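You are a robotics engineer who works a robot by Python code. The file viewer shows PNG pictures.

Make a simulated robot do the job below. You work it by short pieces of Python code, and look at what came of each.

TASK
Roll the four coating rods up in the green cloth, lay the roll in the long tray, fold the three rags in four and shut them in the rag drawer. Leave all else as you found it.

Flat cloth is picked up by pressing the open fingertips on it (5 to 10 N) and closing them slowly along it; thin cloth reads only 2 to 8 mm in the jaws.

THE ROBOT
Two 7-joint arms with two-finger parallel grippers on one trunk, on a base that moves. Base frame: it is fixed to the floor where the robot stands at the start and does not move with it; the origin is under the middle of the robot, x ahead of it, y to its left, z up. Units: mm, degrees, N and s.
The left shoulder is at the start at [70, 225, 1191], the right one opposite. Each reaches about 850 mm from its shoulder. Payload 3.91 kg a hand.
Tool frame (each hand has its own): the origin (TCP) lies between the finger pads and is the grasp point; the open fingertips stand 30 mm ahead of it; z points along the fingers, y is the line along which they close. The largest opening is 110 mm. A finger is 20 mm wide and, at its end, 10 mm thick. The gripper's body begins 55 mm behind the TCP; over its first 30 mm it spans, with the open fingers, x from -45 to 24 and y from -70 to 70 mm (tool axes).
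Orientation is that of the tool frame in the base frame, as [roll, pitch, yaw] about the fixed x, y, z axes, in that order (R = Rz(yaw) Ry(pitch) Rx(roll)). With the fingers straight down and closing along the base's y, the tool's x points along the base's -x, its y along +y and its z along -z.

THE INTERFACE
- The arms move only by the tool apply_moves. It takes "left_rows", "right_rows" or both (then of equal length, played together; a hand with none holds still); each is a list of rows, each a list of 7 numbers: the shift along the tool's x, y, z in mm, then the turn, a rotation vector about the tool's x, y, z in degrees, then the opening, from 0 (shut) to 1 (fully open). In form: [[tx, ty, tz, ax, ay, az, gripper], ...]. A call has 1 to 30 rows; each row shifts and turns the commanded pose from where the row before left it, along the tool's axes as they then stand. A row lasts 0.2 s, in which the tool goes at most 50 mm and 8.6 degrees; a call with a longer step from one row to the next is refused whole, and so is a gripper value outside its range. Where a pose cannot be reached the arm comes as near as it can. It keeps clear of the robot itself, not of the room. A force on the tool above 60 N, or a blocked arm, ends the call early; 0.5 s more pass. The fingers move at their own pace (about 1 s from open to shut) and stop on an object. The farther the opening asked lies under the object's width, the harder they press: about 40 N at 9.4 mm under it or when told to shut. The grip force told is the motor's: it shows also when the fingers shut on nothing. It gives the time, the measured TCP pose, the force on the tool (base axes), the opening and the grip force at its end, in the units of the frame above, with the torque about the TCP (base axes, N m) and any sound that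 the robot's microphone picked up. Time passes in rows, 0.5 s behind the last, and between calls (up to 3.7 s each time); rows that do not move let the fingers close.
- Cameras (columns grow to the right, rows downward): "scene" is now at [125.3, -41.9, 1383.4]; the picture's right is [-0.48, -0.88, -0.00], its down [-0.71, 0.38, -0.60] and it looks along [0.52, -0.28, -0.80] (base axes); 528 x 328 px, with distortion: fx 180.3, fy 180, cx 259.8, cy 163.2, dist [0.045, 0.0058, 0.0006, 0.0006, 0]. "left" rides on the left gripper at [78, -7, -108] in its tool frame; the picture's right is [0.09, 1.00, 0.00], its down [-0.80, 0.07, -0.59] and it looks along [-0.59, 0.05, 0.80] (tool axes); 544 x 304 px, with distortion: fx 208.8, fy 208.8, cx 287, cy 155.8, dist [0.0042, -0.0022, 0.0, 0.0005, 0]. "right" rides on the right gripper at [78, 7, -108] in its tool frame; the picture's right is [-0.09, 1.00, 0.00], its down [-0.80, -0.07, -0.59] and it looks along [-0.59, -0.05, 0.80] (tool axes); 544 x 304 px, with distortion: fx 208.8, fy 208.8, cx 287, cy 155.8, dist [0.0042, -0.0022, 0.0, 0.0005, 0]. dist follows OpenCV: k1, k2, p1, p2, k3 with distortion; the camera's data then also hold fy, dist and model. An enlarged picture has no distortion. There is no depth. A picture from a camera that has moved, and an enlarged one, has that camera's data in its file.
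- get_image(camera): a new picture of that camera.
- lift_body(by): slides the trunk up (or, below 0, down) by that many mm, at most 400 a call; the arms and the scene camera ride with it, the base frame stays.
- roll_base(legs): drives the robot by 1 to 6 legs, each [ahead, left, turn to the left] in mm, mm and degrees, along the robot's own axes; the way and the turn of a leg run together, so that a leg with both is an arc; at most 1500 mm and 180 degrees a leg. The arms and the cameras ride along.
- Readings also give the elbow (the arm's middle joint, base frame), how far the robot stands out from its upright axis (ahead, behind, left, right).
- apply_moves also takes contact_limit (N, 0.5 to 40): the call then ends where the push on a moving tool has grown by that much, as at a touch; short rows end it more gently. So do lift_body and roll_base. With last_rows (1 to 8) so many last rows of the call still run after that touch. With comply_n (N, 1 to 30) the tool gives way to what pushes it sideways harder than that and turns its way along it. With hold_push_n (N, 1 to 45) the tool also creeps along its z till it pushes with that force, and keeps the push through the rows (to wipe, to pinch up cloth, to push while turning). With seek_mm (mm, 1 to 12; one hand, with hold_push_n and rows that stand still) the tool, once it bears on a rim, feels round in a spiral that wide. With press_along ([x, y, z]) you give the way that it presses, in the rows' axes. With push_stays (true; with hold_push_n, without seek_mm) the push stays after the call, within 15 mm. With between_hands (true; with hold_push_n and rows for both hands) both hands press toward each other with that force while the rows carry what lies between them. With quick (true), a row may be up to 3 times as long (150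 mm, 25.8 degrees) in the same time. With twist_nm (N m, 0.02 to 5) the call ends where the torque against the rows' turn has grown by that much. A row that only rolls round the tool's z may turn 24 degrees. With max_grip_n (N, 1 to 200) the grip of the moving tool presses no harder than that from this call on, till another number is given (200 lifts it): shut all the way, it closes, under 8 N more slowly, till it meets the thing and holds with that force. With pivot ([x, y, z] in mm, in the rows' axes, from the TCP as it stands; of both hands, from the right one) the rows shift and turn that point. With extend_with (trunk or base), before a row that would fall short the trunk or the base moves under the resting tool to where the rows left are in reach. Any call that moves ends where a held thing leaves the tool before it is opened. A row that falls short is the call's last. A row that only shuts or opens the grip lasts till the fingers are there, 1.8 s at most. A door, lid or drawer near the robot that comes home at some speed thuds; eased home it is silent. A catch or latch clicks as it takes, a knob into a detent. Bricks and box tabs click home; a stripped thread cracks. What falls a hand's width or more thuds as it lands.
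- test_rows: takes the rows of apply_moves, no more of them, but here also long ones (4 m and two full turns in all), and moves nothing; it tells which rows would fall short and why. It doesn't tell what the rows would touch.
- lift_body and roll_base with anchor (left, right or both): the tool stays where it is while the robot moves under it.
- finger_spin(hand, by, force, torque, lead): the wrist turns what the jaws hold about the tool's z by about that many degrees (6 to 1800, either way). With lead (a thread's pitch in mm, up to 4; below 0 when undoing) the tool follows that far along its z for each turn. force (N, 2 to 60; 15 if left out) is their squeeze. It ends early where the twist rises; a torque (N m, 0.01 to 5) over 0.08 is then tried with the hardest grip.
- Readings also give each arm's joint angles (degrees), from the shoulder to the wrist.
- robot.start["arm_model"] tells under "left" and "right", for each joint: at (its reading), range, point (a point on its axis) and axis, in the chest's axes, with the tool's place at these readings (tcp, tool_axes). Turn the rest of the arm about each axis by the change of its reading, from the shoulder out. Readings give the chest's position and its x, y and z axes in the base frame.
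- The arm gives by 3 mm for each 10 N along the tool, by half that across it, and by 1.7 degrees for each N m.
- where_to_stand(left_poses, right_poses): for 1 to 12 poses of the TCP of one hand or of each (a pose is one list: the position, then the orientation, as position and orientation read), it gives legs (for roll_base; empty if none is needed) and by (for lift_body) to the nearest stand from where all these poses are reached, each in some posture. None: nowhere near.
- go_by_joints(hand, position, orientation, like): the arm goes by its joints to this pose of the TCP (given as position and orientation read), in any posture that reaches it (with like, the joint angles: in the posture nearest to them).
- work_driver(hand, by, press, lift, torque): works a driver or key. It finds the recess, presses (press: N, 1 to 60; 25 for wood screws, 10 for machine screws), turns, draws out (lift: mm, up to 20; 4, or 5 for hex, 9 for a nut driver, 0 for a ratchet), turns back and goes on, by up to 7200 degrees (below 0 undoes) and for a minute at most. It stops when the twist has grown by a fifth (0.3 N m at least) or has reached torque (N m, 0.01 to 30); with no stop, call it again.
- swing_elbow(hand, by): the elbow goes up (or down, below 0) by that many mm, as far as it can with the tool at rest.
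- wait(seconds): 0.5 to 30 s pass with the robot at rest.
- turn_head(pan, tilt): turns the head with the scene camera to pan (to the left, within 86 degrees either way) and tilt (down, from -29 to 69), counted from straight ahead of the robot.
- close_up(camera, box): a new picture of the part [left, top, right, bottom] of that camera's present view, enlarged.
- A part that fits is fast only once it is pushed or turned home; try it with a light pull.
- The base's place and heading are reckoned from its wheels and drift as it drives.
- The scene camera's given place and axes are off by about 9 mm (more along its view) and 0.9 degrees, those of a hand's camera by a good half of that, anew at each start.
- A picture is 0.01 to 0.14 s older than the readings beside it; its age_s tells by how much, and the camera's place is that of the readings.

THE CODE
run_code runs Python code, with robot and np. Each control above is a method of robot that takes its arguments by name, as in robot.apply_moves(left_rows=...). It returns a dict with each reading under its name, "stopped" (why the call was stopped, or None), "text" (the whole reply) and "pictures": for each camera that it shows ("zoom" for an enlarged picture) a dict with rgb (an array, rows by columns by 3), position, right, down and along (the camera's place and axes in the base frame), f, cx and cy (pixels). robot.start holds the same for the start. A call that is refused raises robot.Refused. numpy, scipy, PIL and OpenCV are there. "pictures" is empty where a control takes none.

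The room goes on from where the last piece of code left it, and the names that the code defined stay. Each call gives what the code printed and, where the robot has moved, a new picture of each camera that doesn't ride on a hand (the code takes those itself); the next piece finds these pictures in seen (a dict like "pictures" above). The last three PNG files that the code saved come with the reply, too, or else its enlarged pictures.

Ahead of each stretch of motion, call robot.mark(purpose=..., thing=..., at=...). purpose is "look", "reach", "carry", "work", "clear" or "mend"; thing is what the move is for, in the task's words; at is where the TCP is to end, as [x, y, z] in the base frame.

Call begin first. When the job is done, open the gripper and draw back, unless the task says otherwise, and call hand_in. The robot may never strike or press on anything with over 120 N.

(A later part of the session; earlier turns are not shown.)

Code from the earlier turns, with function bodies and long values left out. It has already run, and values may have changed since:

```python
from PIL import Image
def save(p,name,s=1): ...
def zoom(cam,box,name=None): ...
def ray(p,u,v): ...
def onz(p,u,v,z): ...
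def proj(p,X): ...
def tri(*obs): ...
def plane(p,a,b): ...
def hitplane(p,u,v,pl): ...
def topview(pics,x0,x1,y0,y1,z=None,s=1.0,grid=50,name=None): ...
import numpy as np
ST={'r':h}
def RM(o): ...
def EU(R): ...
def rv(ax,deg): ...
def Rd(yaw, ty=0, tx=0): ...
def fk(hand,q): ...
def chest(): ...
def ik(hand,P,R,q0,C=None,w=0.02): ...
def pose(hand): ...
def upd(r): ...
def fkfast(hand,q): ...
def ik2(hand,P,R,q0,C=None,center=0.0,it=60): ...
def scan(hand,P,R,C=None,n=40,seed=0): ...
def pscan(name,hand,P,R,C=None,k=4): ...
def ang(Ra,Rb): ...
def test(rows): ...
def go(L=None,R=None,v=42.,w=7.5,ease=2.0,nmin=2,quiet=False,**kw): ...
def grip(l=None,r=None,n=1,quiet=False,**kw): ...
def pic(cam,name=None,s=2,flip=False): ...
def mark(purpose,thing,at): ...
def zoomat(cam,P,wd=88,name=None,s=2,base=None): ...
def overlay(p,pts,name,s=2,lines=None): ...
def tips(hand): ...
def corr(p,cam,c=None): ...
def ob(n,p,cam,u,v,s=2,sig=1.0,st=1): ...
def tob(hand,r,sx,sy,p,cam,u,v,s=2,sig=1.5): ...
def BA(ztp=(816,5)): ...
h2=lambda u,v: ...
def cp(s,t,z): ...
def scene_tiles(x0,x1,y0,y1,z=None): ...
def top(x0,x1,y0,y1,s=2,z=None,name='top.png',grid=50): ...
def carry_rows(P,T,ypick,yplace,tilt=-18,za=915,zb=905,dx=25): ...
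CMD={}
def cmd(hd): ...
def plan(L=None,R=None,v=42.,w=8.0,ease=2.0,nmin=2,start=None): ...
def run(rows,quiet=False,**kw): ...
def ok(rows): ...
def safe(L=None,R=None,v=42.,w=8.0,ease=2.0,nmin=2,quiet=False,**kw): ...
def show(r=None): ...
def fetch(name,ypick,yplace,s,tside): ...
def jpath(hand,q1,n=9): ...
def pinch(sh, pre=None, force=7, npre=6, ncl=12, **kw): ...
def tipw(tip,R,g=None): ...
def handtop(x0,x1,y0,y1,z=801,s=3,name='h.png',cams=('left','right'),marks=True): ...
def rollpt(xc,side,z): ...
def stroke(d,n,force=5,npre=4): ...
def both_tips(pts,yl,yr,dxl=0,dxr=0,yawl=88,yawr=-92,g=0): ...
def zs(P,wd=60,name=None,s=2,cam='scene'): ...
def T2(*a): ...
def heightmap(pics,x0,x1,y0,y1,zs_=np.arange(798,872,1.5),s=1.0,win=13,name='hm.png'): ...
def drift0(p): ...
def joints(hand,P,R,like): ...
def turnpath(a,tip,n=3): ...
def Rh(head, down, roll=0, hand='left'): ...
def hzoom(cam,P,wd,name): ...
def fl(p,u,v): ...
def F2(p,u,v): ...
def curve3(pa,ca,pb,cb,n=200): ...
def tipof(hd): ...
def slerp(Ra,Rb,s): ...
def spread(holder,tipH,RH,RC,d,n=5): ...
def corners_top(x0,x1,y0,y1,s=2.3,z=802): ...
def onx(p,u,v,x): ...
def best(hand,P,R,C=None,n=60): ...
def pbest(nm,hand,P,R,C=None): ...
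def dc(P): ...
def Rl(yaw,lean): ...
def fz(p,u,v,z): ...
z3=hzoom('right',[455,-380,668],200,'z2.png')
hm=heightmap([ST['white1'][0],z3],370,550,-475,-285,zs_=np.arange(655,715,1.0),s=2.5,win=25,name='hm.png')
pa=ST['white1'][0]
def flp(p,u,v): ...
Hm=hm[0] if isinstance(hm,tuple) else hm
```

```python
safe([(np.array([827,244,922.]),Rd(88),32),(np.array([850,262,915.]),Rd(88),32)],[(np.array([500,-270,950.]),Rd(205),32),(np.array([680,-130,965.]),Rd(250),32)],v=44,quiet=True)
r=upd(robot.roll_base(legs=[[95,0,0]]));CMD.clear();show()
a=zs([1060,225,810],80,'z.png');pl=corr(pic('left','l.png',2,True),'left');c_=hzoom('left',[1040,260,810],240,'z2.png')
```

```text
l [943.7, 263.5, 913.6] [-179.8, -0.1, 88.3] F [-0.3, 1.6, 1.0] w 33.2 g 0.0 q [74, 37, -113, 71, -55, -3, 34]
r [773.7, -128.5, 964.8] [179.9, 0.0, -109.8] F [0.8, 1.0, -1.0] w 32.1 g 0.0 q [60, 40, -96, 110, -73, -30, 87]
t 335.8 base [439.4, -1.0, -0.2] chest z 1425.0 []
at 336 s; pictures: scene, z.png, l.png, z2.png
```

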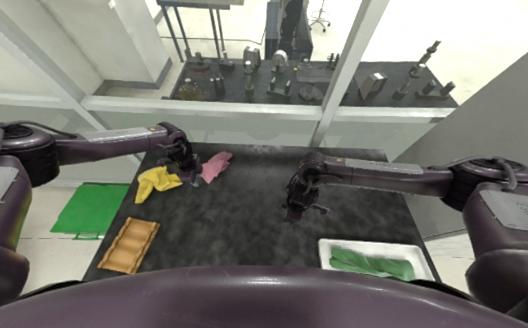

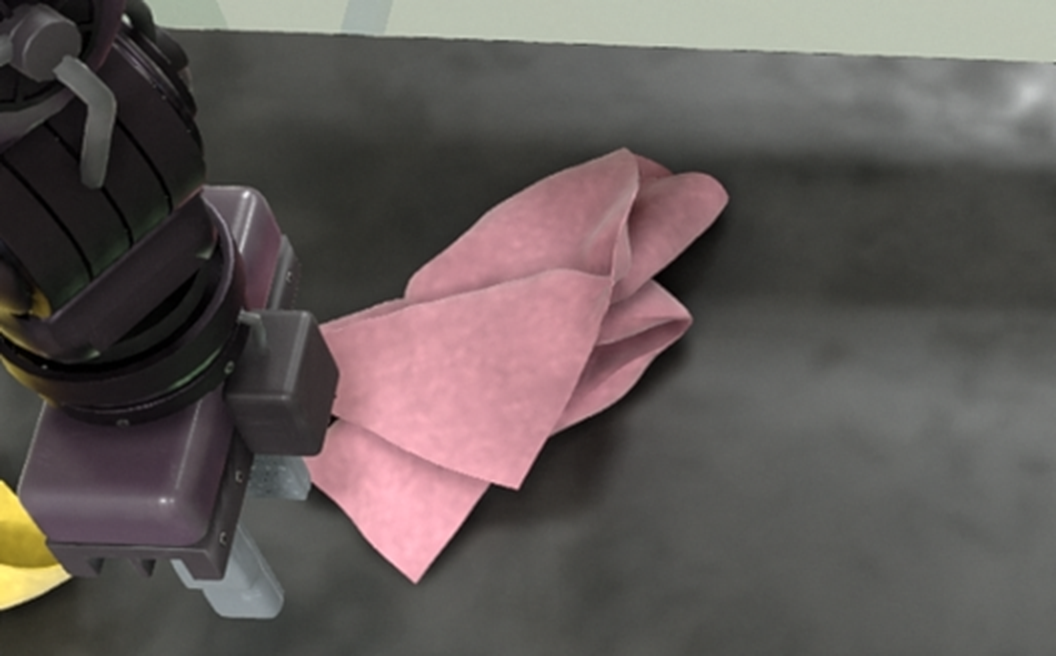

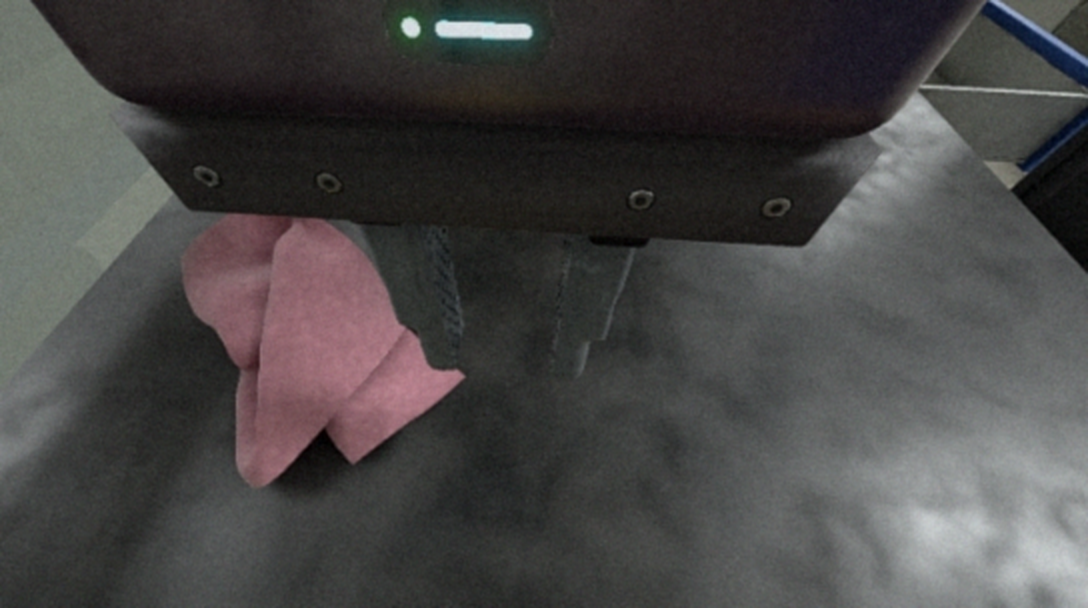

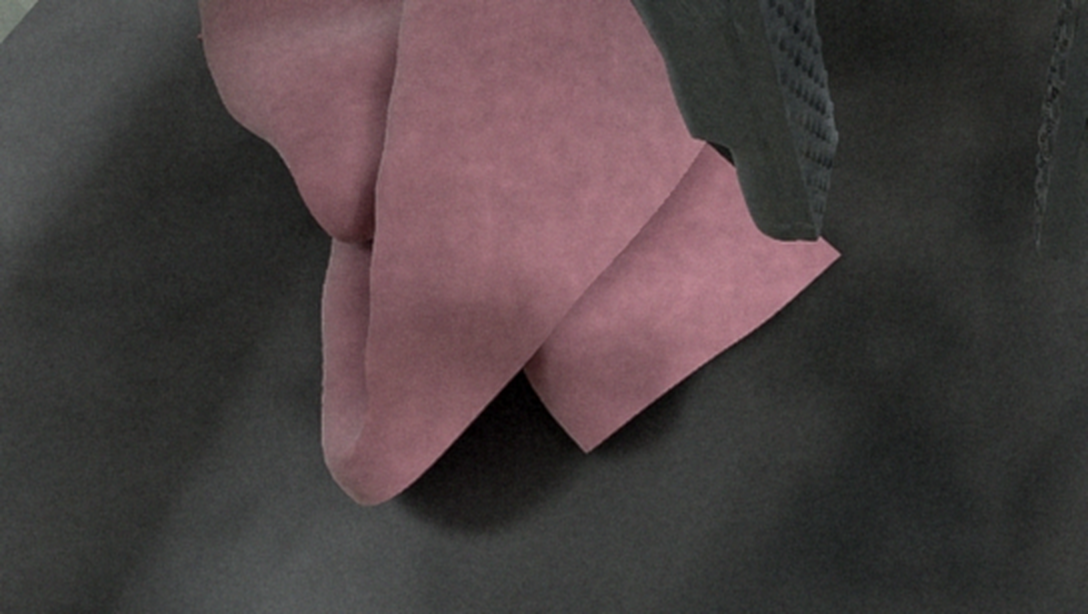

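```python
print('P1',T2((a,416,583),F2(c_,840,255)))
print('flap edge x P1 edge', T2((a,335,417),F2(c_,545,345)))
for uv in [(416,583),(490,485),(308,475),(518,489),(440,465),(335,417)]:
    print(uv,onz(a,*h2(*uv),802),onz(a,*h2(*uv),812))
print(fz(c_,588,452,802),fz(c_,588,452,810),fz(c_,840,255,801),fz(c_,705,142,806),fz(c_,620,250,808))
topview([a],940,1100,150,320,803,4,20,'top.png')
```

```text
P1 (array([969.5, 236.2, 800.8]), [0.2, 0.2])
flap edge x P1 edge (array([1027.4,  270.6,  822.4]), [0.1, 0.1])
(416, 583) [968.7 235.9 802. ] [963.8 232.9 812. ]
(490, 485) [1009.9  214.2  802. ] [1004.5  211.5  812. ]
(308, 475) [1013.8  283.6  802. ] [1008.3  280.1  812. ]
(518, 489) [1008.3  203.4  802. ] [1002.9  200.8  812. ]
(440, 465) [1018.4  234.3  802. ] [1012.9  231.4  812. ]
(335, 417) [1039.2  277.7  802. ] [1033.5  274.2  812. ]
[1019.6  287.1  802. ] [1016.6  289.   810. ] [969.7 236.2 801. ] [1009.1  207.8  806. ] [1022.8  241.1  808. ]
at 336 s; pictures: top.png
```

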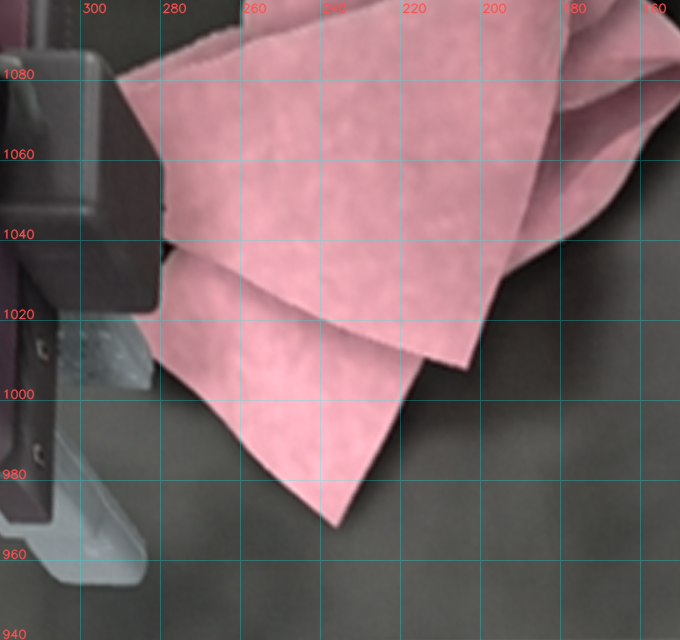

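```python
PP=np.array([993.5,237.4]);Rp=Rd(93)
rows=plan([(np.array([985,242,870.]),Rp,28),(np.array([*PP,828.]),Rp,28)],None)
print(robot.test_rows(**rows)['text'])
pbest('pinch','left',np.array([*PP,831.]),Rp)
for cz in (1400,1380): pbest('pinch %d'%cz,'left',np.array([*PP,831.]),Rp,C=[444,-4,cz])
for tip in ([950,150,1185],[930,120,1185],[950,150,1200]):
  for yaw in (0,45,88,135,180,225):
    pbest(str((tip,yaw)),'left',np.array(tip)+[0,0,30.],Rd(yaw))
```

```text
every row is in reach
pinch ([33, 11, -17, 35, -38, -60, -45], [690.0, 278.0, 1187.0], 33)
pinch 1400 ([33, 13, -17, 40, -47, -62, -36], [687.0, 286.0, 1164.0], 36)
pinch 1380 ([29, 11, -9, 48, -46, -70, -40], [673.0, 279.0, 1133.0], 34)
([950, 150, 1185], 0) ([108, 32, -106, 93, -84, 15, -31], [766.0, 370.0, 1502.0], 0)
([950, 150, 1185], 45) ([112, 31, -111, 94, -80, 18, 16], [762.0, 366.0, 1519.0], 4)
([950, 150, 1185], 88) ([135, 17, -145, 100, -45, 36, 75], [729.0, 303.0, 1618.0], 2)
([950, 150, 1185], 135) ([117, 29, -118, 95, -74, 22, 108], [757.0, 359.0, 1539.0], 10)
([950, 150, 1185], 180) ([109, 32, -107, 93, -83, 16, 150], [765.0, 369.0, 1505.0], 1)
([950, 150, 1185], 225) ([129, 22, -136, 98, -56, 32, -154], [740.0, 328.0, 1593.0], 11)
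([930, 120, 1185], 0) ([108, 29, -104, 96, -84, 15, -24], [771.0, 359.0, 1503.0], 0)
([930, 120, 1185], 45) ([111, 29, -108, 97, -80, 17, 22], [768.0, 356.0, 1516.0], 4)
([930, 120, 1185], 88) ([135, 15, -141, 103, -46, 34, 79], [730.0, 296.0, 1620.0], 6)
([930, 120, 1185], 135) ([118, 27, -117, 99, -73, 22, 114], [761.0, 348.0, 1544.0], 11)
([930, 120, 1185], 180) ([108, 29, -104, 96, -84, 15, 156], [771.0, 359.0, 1503.0], 0)
([930, 120, 1185], 225) ([131, 19, -135, 102, -54, 32, -147], [739.0, 313.0, 1603.0], 12)
([950, 150, 1200], 0) ([112, 31, -107, 93, -83, 18, -30], [762.0, 368.0, 1516.0], 1)
([950, 150, 1200], 45) ([115, 30, -112, 94, -80, 20, 16], [759.0, 365.0, 1529.0], 4)
([950, 150, 1200], 88) ([137, 17, -145, 100, -46, 38, 74], [724.0, 305.0, 1624.0], 2)
([950, 150, 1200], 135) ([119, 29, -117, 95, -76, 23, 107], [754.0, 359.0, 1545.0], 8)
([950, 150, 1200], 180) ([112, 31, -108, 93, -83, 18, 150], [762.0, 368.0, 1517.0], 1)
([950, 150, 1200], 225) ([133, 21, -138, 99, -54, 35, -153], [732.0, 322.0, 1607.0], 9)
at 336 s; pictures: scene
```

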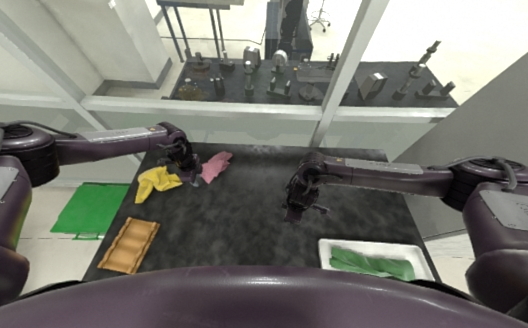

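```python
mark('reach','pink rag',[*PP,831])
safe([(np.array([985,242,872.]),Rp,28),(np.array([*PP,840.]),Rp,28)],None,v=36)
c_=hzoom('left',[*PP,805],130,'z2.png');a=zs([*PP,805],60,'z.png')
```

```text
l [992.9, 236.5, 840.8] [179.8, 0.1, 93.0] F [-0.3, 0.8, 1.6] w 27.6 g 0.1 q [63, 15, -114, 34, -50, 8, 30]
r [773.1, -128.7, 965.1] [179.9, 0.0, -109.8] F [0.8, 0.9, -0.1] w 32.1 g 0.1 q [60, 40, -96, 110, -73, -30, 87]
t 337.8 base [439.2, -1.0, -0.2] chest z 1425.0 []
at 338 s; pictures: scene, z2.png, z.png
```

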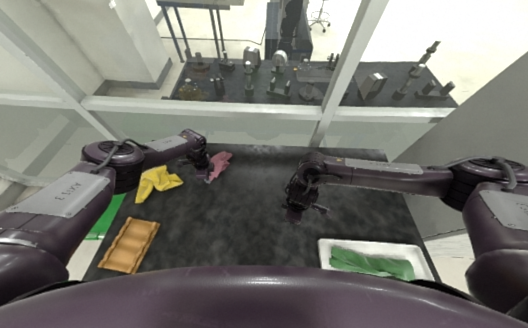

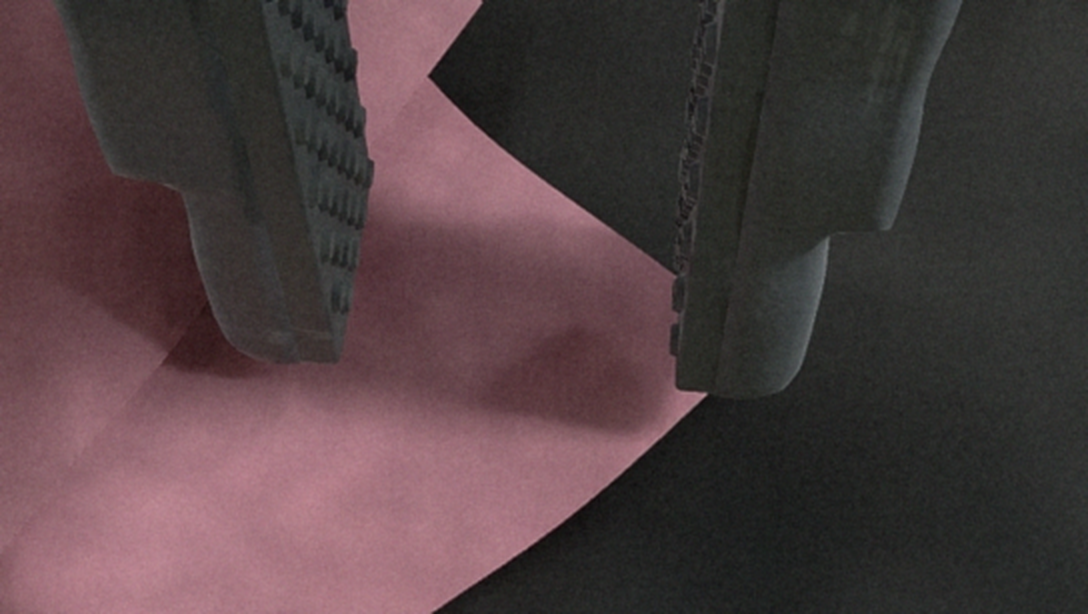

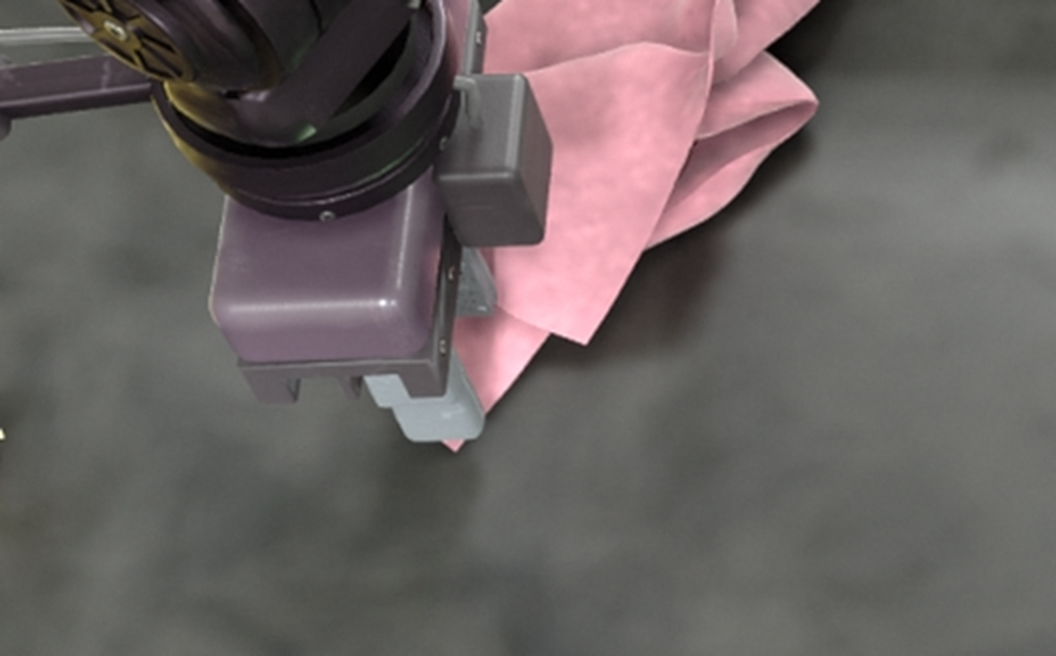

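```python
mark('work','pink rag',[*PP,831])
pinch({'left':[5,0.3,0]},{'left':[0.5,0.3,0]},npre=5,ncl=8)
c_=hzoom('left',[*PP,805],130,'z2.png')
```

```text
l [1000.4, 237.0, 835.0] [179.9, 0.0, 93.1] F [0.3, 0.9, 6.5] w 0.0 g 25.5 q [61, 10, -115, 24, -50, 13, 28]
r [772.9, -129.0, 965.3] [179.9, 0.0, -109.8] F [1.2, 0.2, 0.4] w 32.1 g 0.1 q [60, 40, -96, 110, -73, -30, 87]
t 354.0 base [439.2, -1.0, -0.2] chest z 1425.0 []
at 354 s; pictures: scene, z2.png
```

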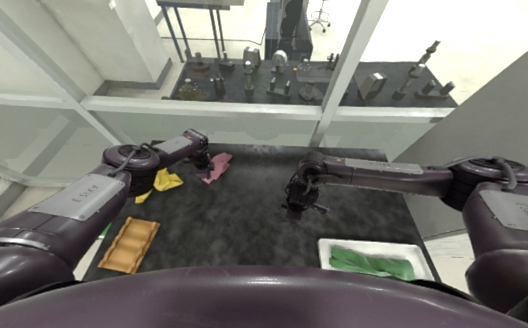

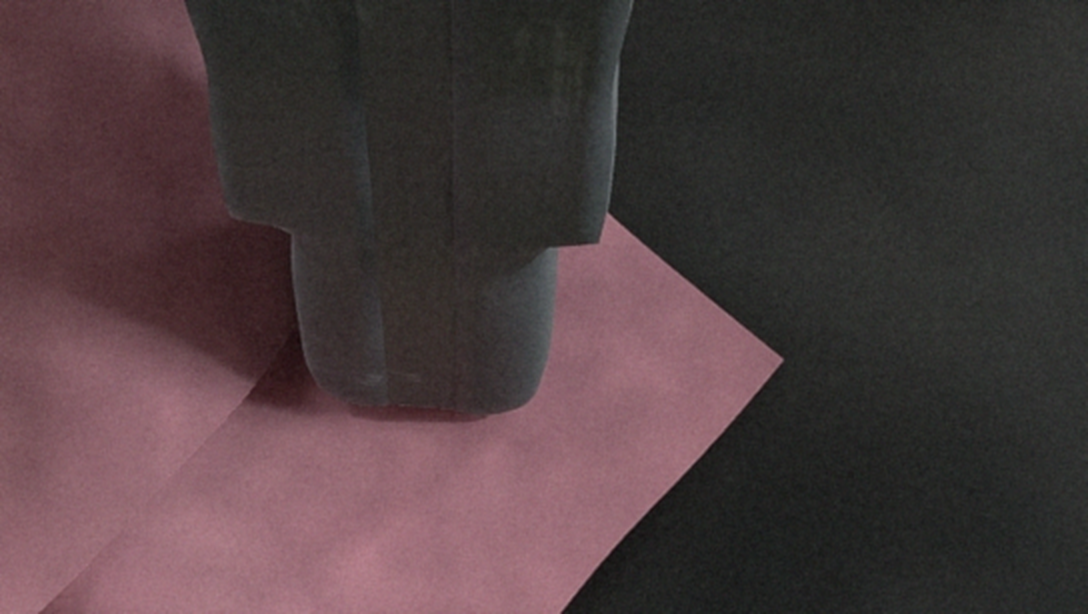

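```python
a=zs([*PP,805],60,'z.png')
print(fz(c_,783,360,801),fz(c_,783,360,803))
c2=hzoom('left',[1005,265,805],200,'z2.png')
print(ST['r']['text'][:900])
import cv2
im=np.array(Image.open('z2.png')).astype(np.float32)[...,0];b=cv2.GaussianBlur(im,(0,0),3)
Image.fromarray(np.clip((b-110)*3.2,0,255).astype(np.uint8)).save('e.png')
```

```text
[968.7 235.6 801. ] [969.  236.7 803. ]
time_s: 354.0
left_position: [1000.4, 237.0, 835.0]
left_orientation: [179.9, 0.0, 93.1]
left_force: [0.3, 0.9, 6.5]
left_mean force: [0.17, 0.81, 6.61]
left_torque: [-0.31, 0.21, -0.09]
left_width: 0.0
left_gripper_force: 25.5
left_joint angles: [60.9, 10.3, -115.3, 23.9, -50.2, 12.6, 27.9]
left_elbow: [764.0, 261.0, 1273.0]
right_position: [772.9, -129.0, 965.3]
right_orientation: [179.9, 0.0, -109.8]
right_force: [1.2, 0.2, 0.4]
right_mean force: [1.17, 0.43, 0.43]
right_torque: [-0.04, 0.04, 0.2]
right_width: 32.1
right_gripper_force: 0.1
right_joint angles: [60.5, 40.2, -96.2, 110.3, -73.0, -29.8, 86.6]
right_elbow: [717.0, -403.0, 1304.0]
left joints allow a turn about the tool's z of: [220.0, -180.0]
trunk travel left (down, up): [-920.0, 20.0]
robot x, y, heading: [439.2, -1.0, -0.2]
stands out: [620.0, 260.0, 340.0, 470.0]
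chest position: [443.2, -0.6, 1425.0]
chest axes: [[1.0,
at 354 s; pictures: z.png, z2.png, e.png
```

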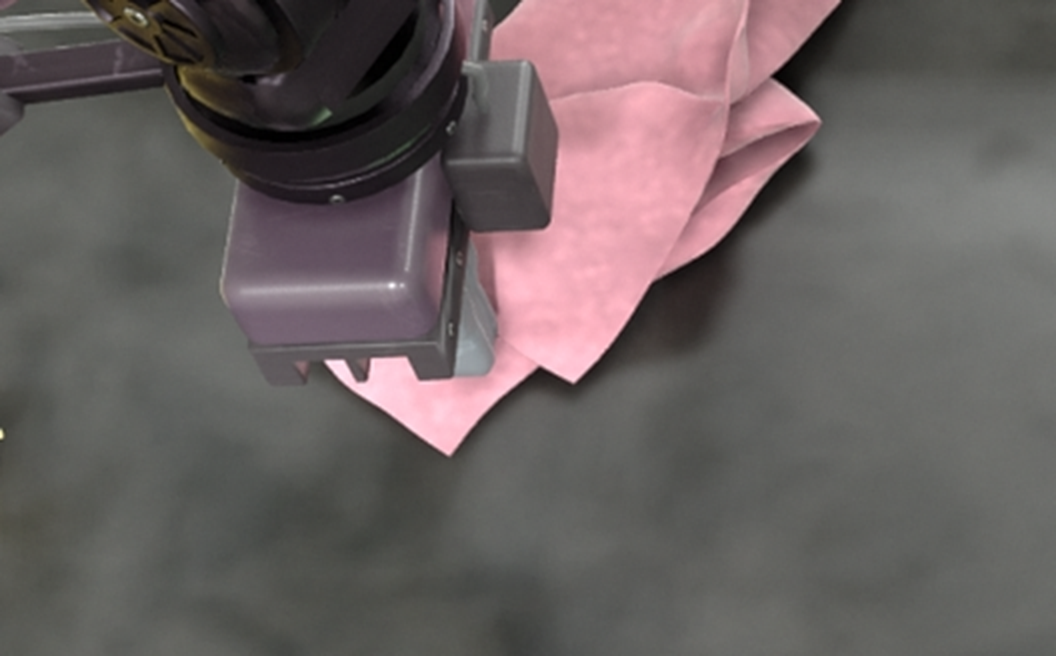

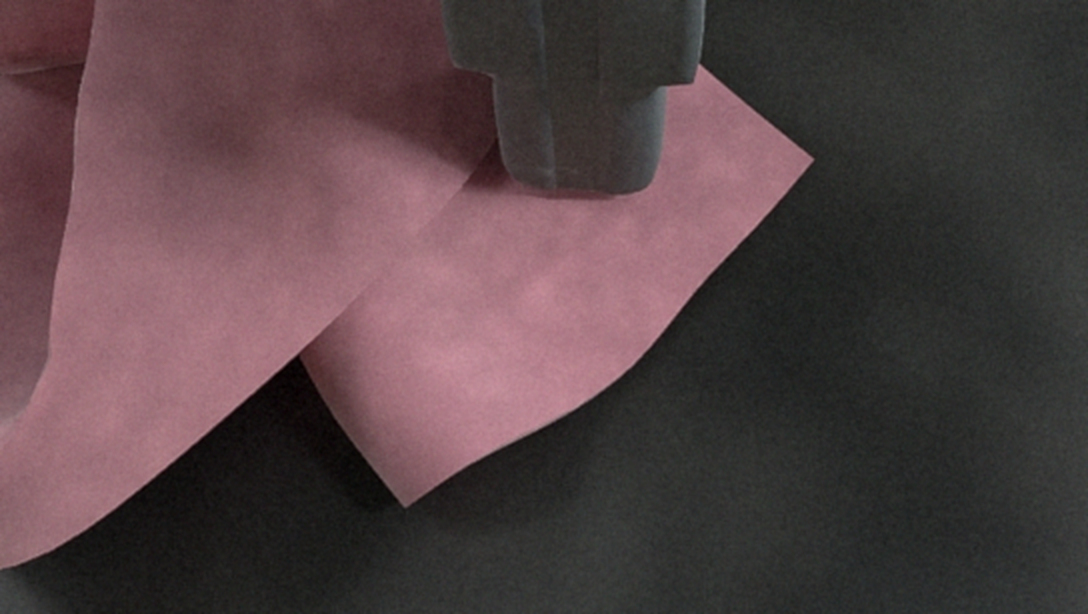

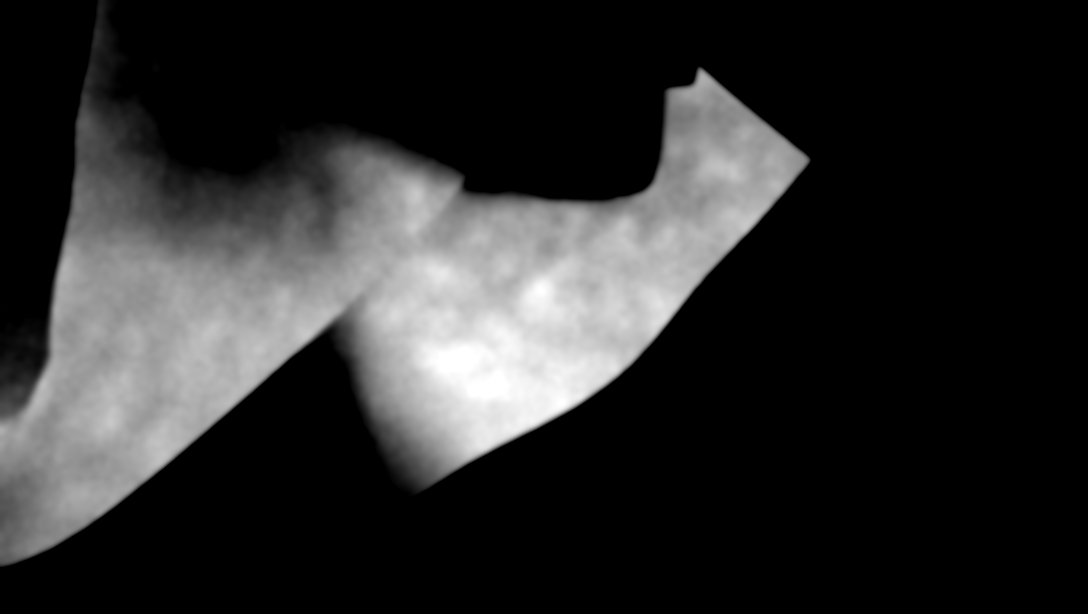

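```python
mark('mend','pink rag',[993.5,239,831])
safe([(np.array([999,238,842.]),Rp,0),(np.array([989,239.5,841.]),Rp,0),(np.array([988.5,239.5,832.]),Rp,0)],None,v=12)
c_=hzoom('left',[*PP,805],130,'z2.png');a=zs([*PP,805],60,'z.png')
```

```text
l [987.7, 239.8, 833.8] [179.9, -0.1, 93.1] F [-0.2, 3.0, 6.5] w 0.0 g 25.1 q [62, 15, -113, 32, -50, 8, 29]
r [772.6, -129.2, 965.4] [180.0, 0.0, -109.8] F [1.1, 1.4, 0.4] w 32.1 g 0.1 q [60, 40, -96, 110, -73, -30, 87]
t 355.5 base [439.2, -1.0, -0.2] chest z 1425.2 []
at 356 s; pictures: scene, z2.png, z.png
```

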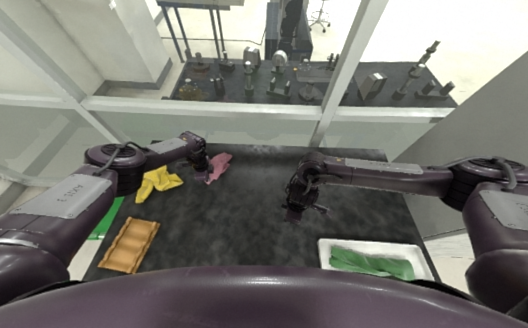

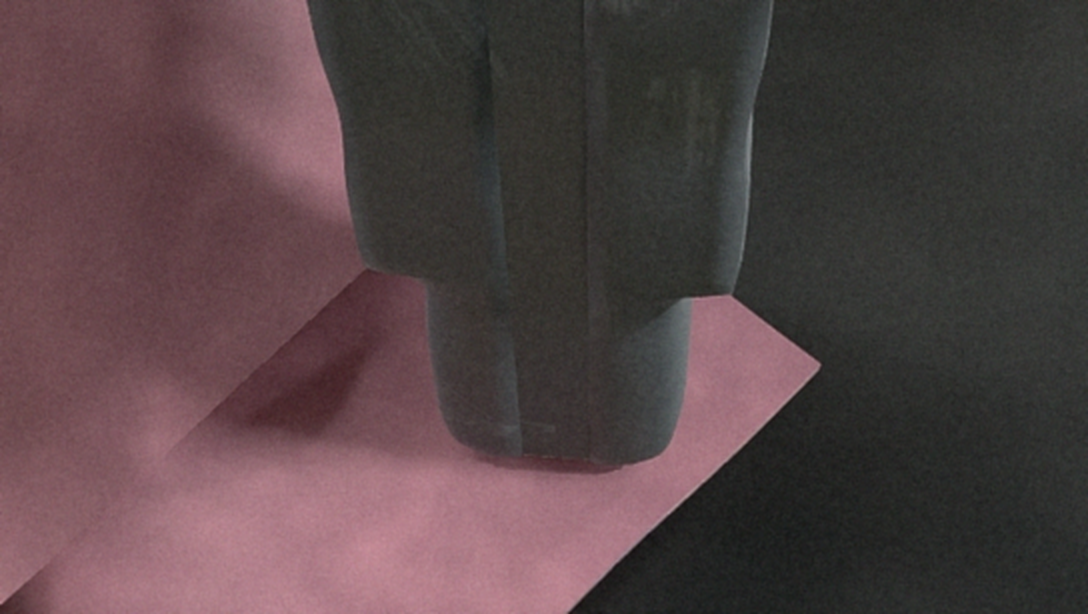

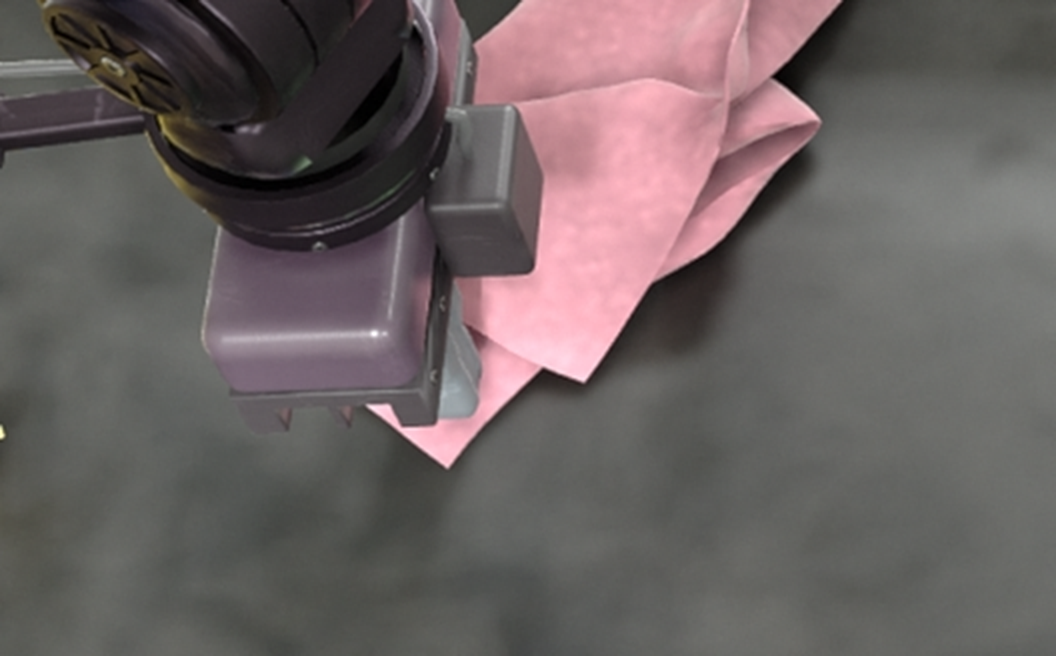

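```python
cn=fz(c_,820,366,803);print(cn,onz(a,*h2(448,468),803))
safe([(np.array([989.5,238.5,834.6]),Rp,30)],None,v=10,nmin=4)
c_=hzoom('left',[*PP,805],130,'z2.png');a=zs([*PP,805],60,'z.png')
```

```text
[965.2 236.9 803. ] [963.2 235.4 803. ]
l [988.7, 238.8, 833.8] [-179.9, 0.1, 93.0] F [-2.1, 1.2, 6.5] w 30.2 g 0.0 q [61, 15, -113, 32, -50, 8, 29]
r [773.0, -128.8, 965.2] [179.9, 0.0, -109.8] F [0.6, 0.8, -0.3] w 32.1 g 0.0 q [60, 40, -96, 110, -73, -30, 87]
t 362.2 base [439.2, -1.0, -0.2] chest z 1425.0 []
at 362 s; pictures: scene, z2.png, z.png
```

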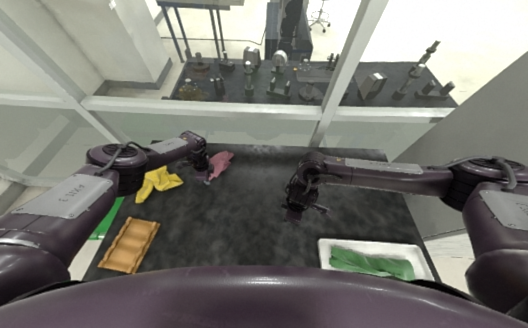

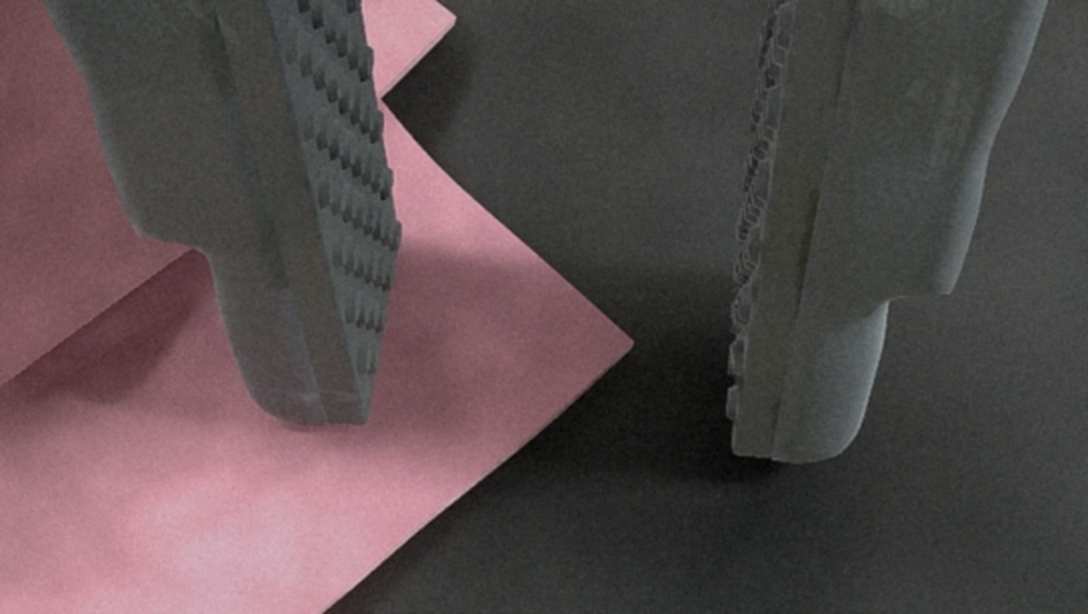

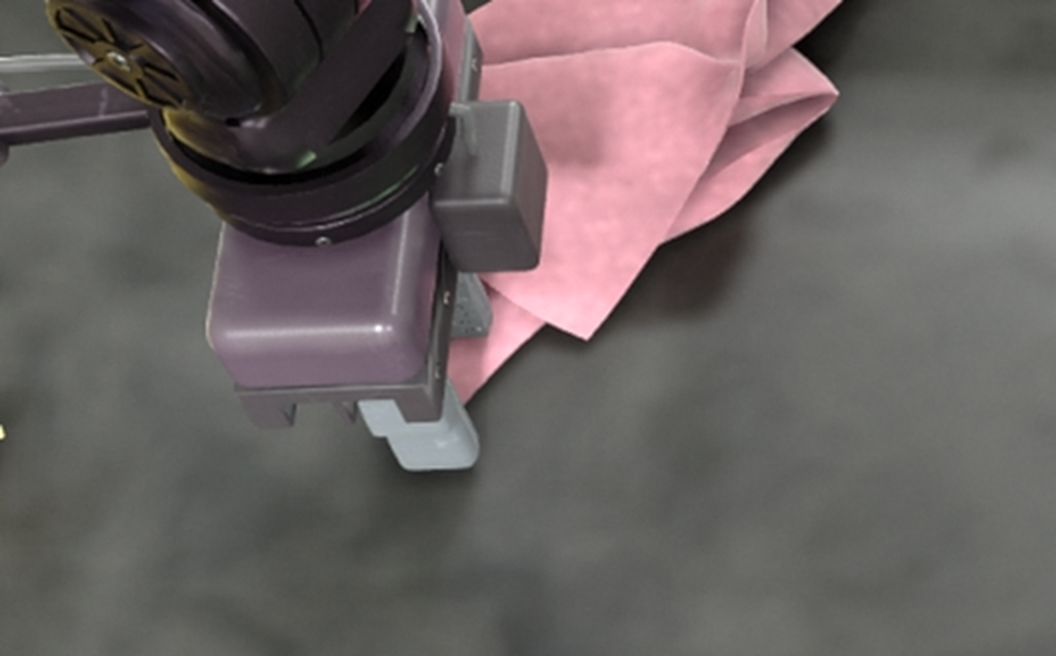

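```python
print('P2',T2((a,587,340),F2(c_,456,18)))
print('P1',fz(c_,633,343,801),fz(c_,633,343,803))
t=tipof('left');c3=hzoom('left',t+[-8,8,0],70,'z2.png')
im=np.array(Image.open('z2.png')).astype(np.float32).mean(2);b=cv2.GaussianBlur(im,(0,0),2.5)
Image.fromarray(np.clip((b-10)*3.6,0,255).astype(np.uint8)).save('e.png')
pr=zs([1010,225,805],90,'z.png',cam='right') if False else None
pr=corr(pic('right','r.png',2,True),'right')
```

```text
P2 (array([1004.3,  202.1,  803.2]), [0.6, 0.6])
P1 [982.2 235.9 801. ] [982.1 237.  803. ]
at 362 s; pictures: z2.png, e.png, r.png
```

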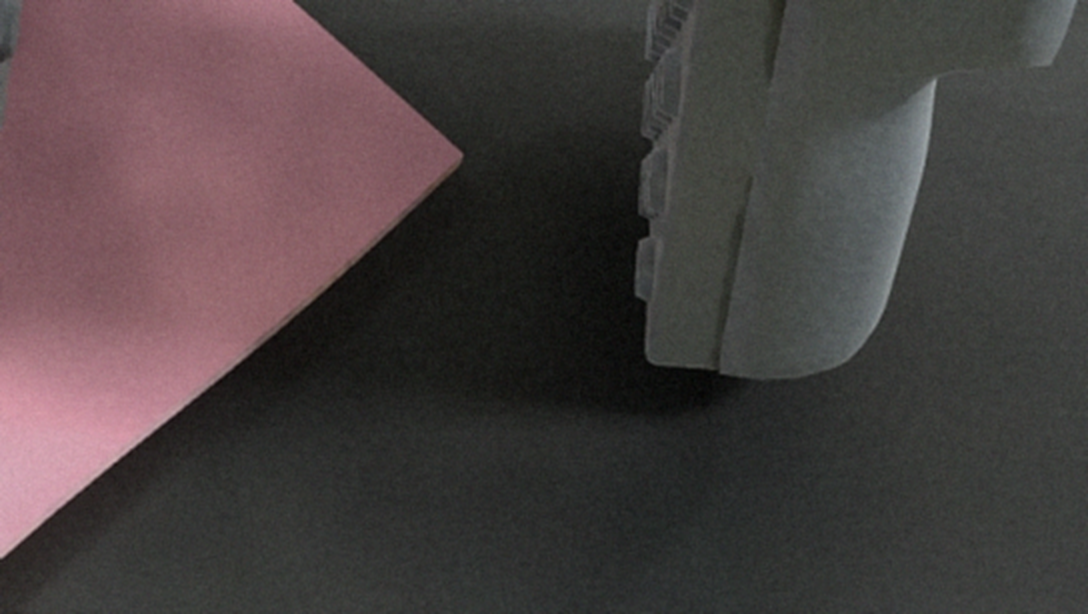

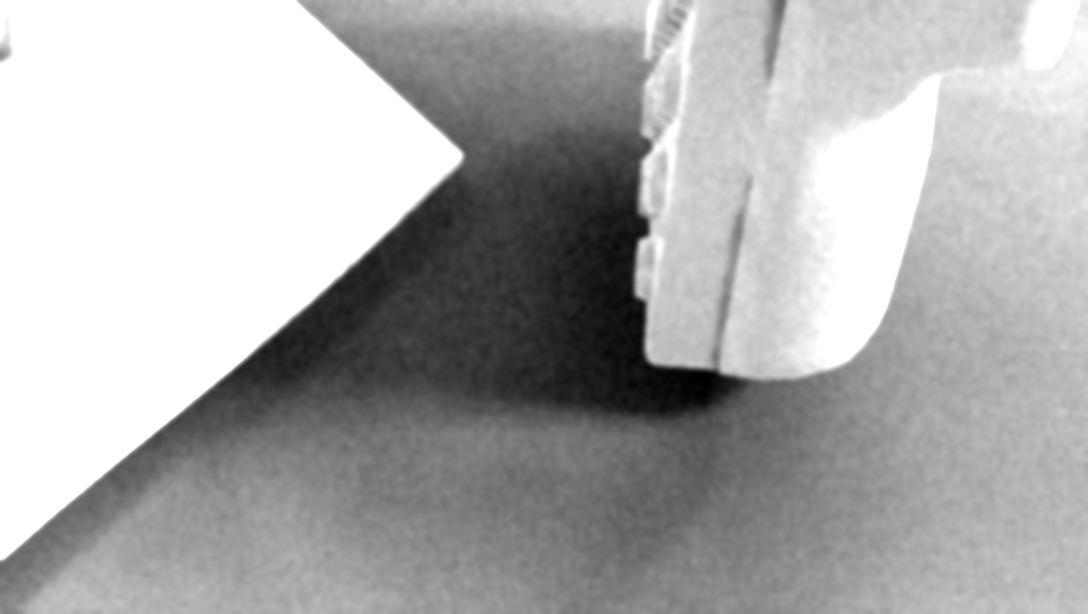

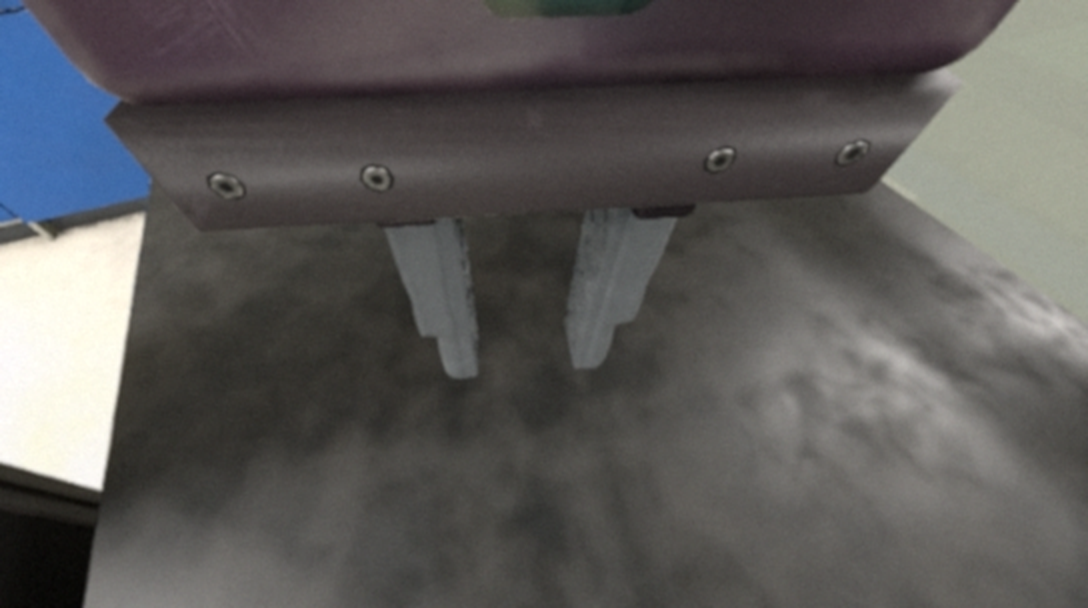

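```python
P0,R0=pose('left');A=P0+R0@np.array([0,15+4,30.]);print(A,R0[:,1])
def rows_from(hd,poses,start=None):
    P,R=start or pose(hd);out=[]
    from scipy.spatial.transform import Rotation as Ro
    for (P1,R1,g) in poses:
        out.append([*map(float,R.T@(P1-P)),*map(float,np.degrees(Ro.from_matrix(R.T@R1).as_rotvec())),float(np.clip(g/110,0,1))]);P,R=P1,R1
    return out
def tp(w,al):
    R=R0@rv([1,0,0],-al);return (A-R@np.array([0,w/2+4,30.]),R,w)
print(tp(30,5)[1][:,2])
seq=[tp(30,2.3),tp(30,4.6),tp(30,4.6)]
for w,al in [(26,5.0),(22,5.6),(18,6.4),(14,7.3),(10,8.5),(5,9.5),(0,10)]: seq+=[tp(w,al)]
seq+=[tp(0,10)]*3
rr=rows_from('left',seq);print(np.round(rr,2));print(robot.test_rows(left_rows=rr)['text'])
```

```text
[1007.6  239.7  803.8] [ 1.   0.1 -0. ]
[ 0.1  0.  -1. ]
[[ 0.  -1.2  0.8 -2.3 -0.  -0.   0.3]
 [ 0.  -1.2  0.8 -2.3 -0.  -0.   0.3]
 [ 0.   0.   0.   0.   0.   0.   0.3]
 [-0.   1.8  0.1 -0.4  0.  -0.   0.2]
 [ 0.   1.7  0.2 -0.6 -0.   0.   0.2]
 [-0.   1.6  0.2 -0.8 -0.   0.   0.2]
 [-0.   1.5  0.2 -0.9  0.  -0.   0.1]
 [-0.   1.4  0.2 -1.2 -0.  -0.   0.1]
 [ 0.   2.   0.1 -1.  -0.  -0.   0.1]
 [ 0.   2.2  0.  -0.5  0.   0.   0. ]
 [ 0.   0.   0.   0.   0.   0.   0. ]
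 [ 0.   0.   0.   0.   0.   0.   0. ]
 [ 0.   0.   0.   0.   0.   0.   0. ]]
every row is in reach
at 362 s; pictures: scene
```

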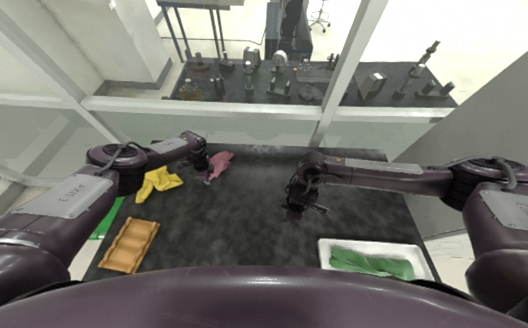

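```python
mark('work','pink rag',[1001,239,833])
run({'left_rows':rr[:7]},hold_push_n=7)
t=tipof('left');c3=hzoom('left',t+[0,4,0],110,'z2.png')
```

```text
l [992.6, 238.7, 832.3] [172.4, 0.2, 93.0] F [-0.3, 1.6, 7.2] w 5.1 g 0.9 q [61, 22, -111, 45, -42, -3, 31]
r [773.0, -128.7, 965.4] [180.0, 0.0, -109.8] F [0.9, 0.7, 0.1] w 32.1 g 0.0 q [60, 40, -96, 110, -73, -30, 87]
t 364.5 base [439.2, -1.0, -0.2] chest z 1425.0 []
at 365 s; pictures: scene, z2.png
```

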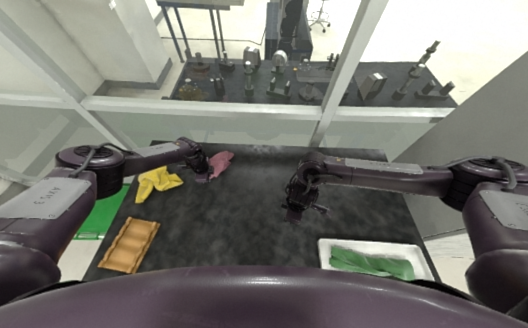

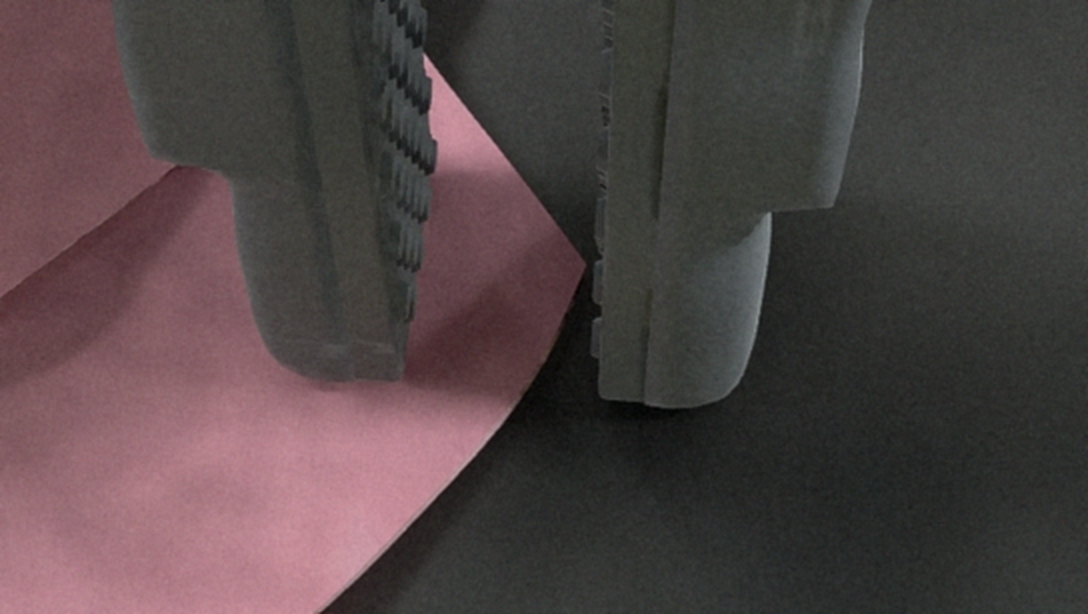

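```python
r2=[rr[7][:6]+[0.07],rr[8][:6]+[0.],rr[9][:6]+[0.],rr[10],rr[11]]
run({'left_rows':r2},hold_push_n=7)
t=tipof('left');c3=hzoom('left',t+[0,4,0],110,'z2.png')
```

```text
l [997.0, 239.4, 832.4] [170.3, 0.2, 93.1] F [-0.8, 1.1, 5.8] w 0.0 g 0.4 q [61, 23, -110, 47, -40, -4, 31]
r [772.9, -128.6, 965.3] [179.9, 0.0, -109.8] F [-0.6, -0.4, 0.5] w 32.1 g 0.1 q [60, 40, -96, 110, -73, -30, 87]
t 366.0 base [439.2, -1.0, -0.2] chest z 1425.0 []
at 366 s; pictures: scene, z2.png
```

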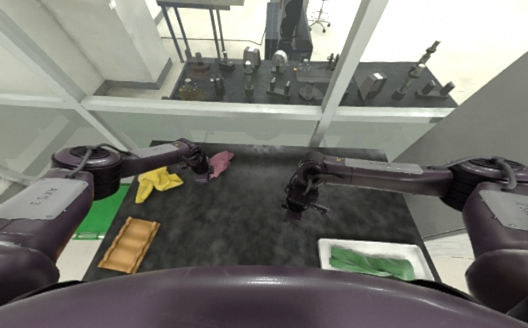

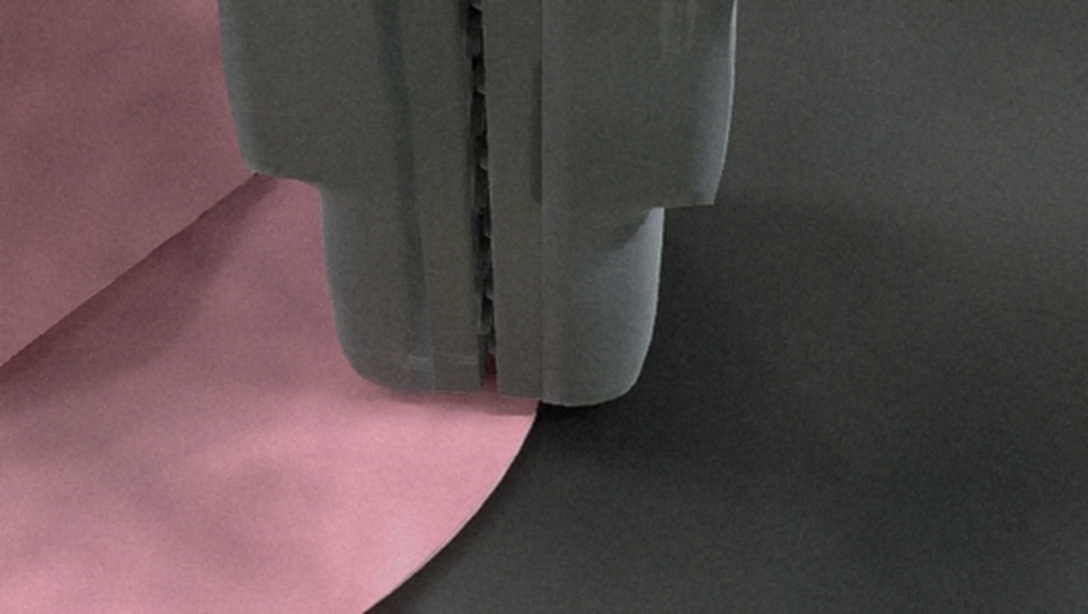

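```python
mark('carry','pink rag',[950,150,1215])
P,R=pose('left')
safe([(P+[-3,0,12],R,0),(P+[-12,-4,45],slerp(R,Rp,.6),0)],None,v=16)
t=tipof('left');c3=hzoom('left',t+[0,4,-10],160,'z2.png');a=zs(t+[20,0,-20],80,'z.png')
```

```text
l [985.4, 235.4, 874.5] [175.8, -0.1, 93.1] F [0.8, 1.5, 1.7] w 0.0 g 0.1 q [66, 27, -108, 55, -51, -4, 34]
r [773.1, -128.5, 965.2] [179.9, 0.0, -109.8] F [0.4, 0.0, 0.6] w 32.1 g 0.1 q [60, 40, -96, 110, -73, -30, 87]
t 368.0 base [439.2, -1.0, -0.2] chest z 1425.0 []
at 368 s; pictures: scene, z2.png, z.png
```

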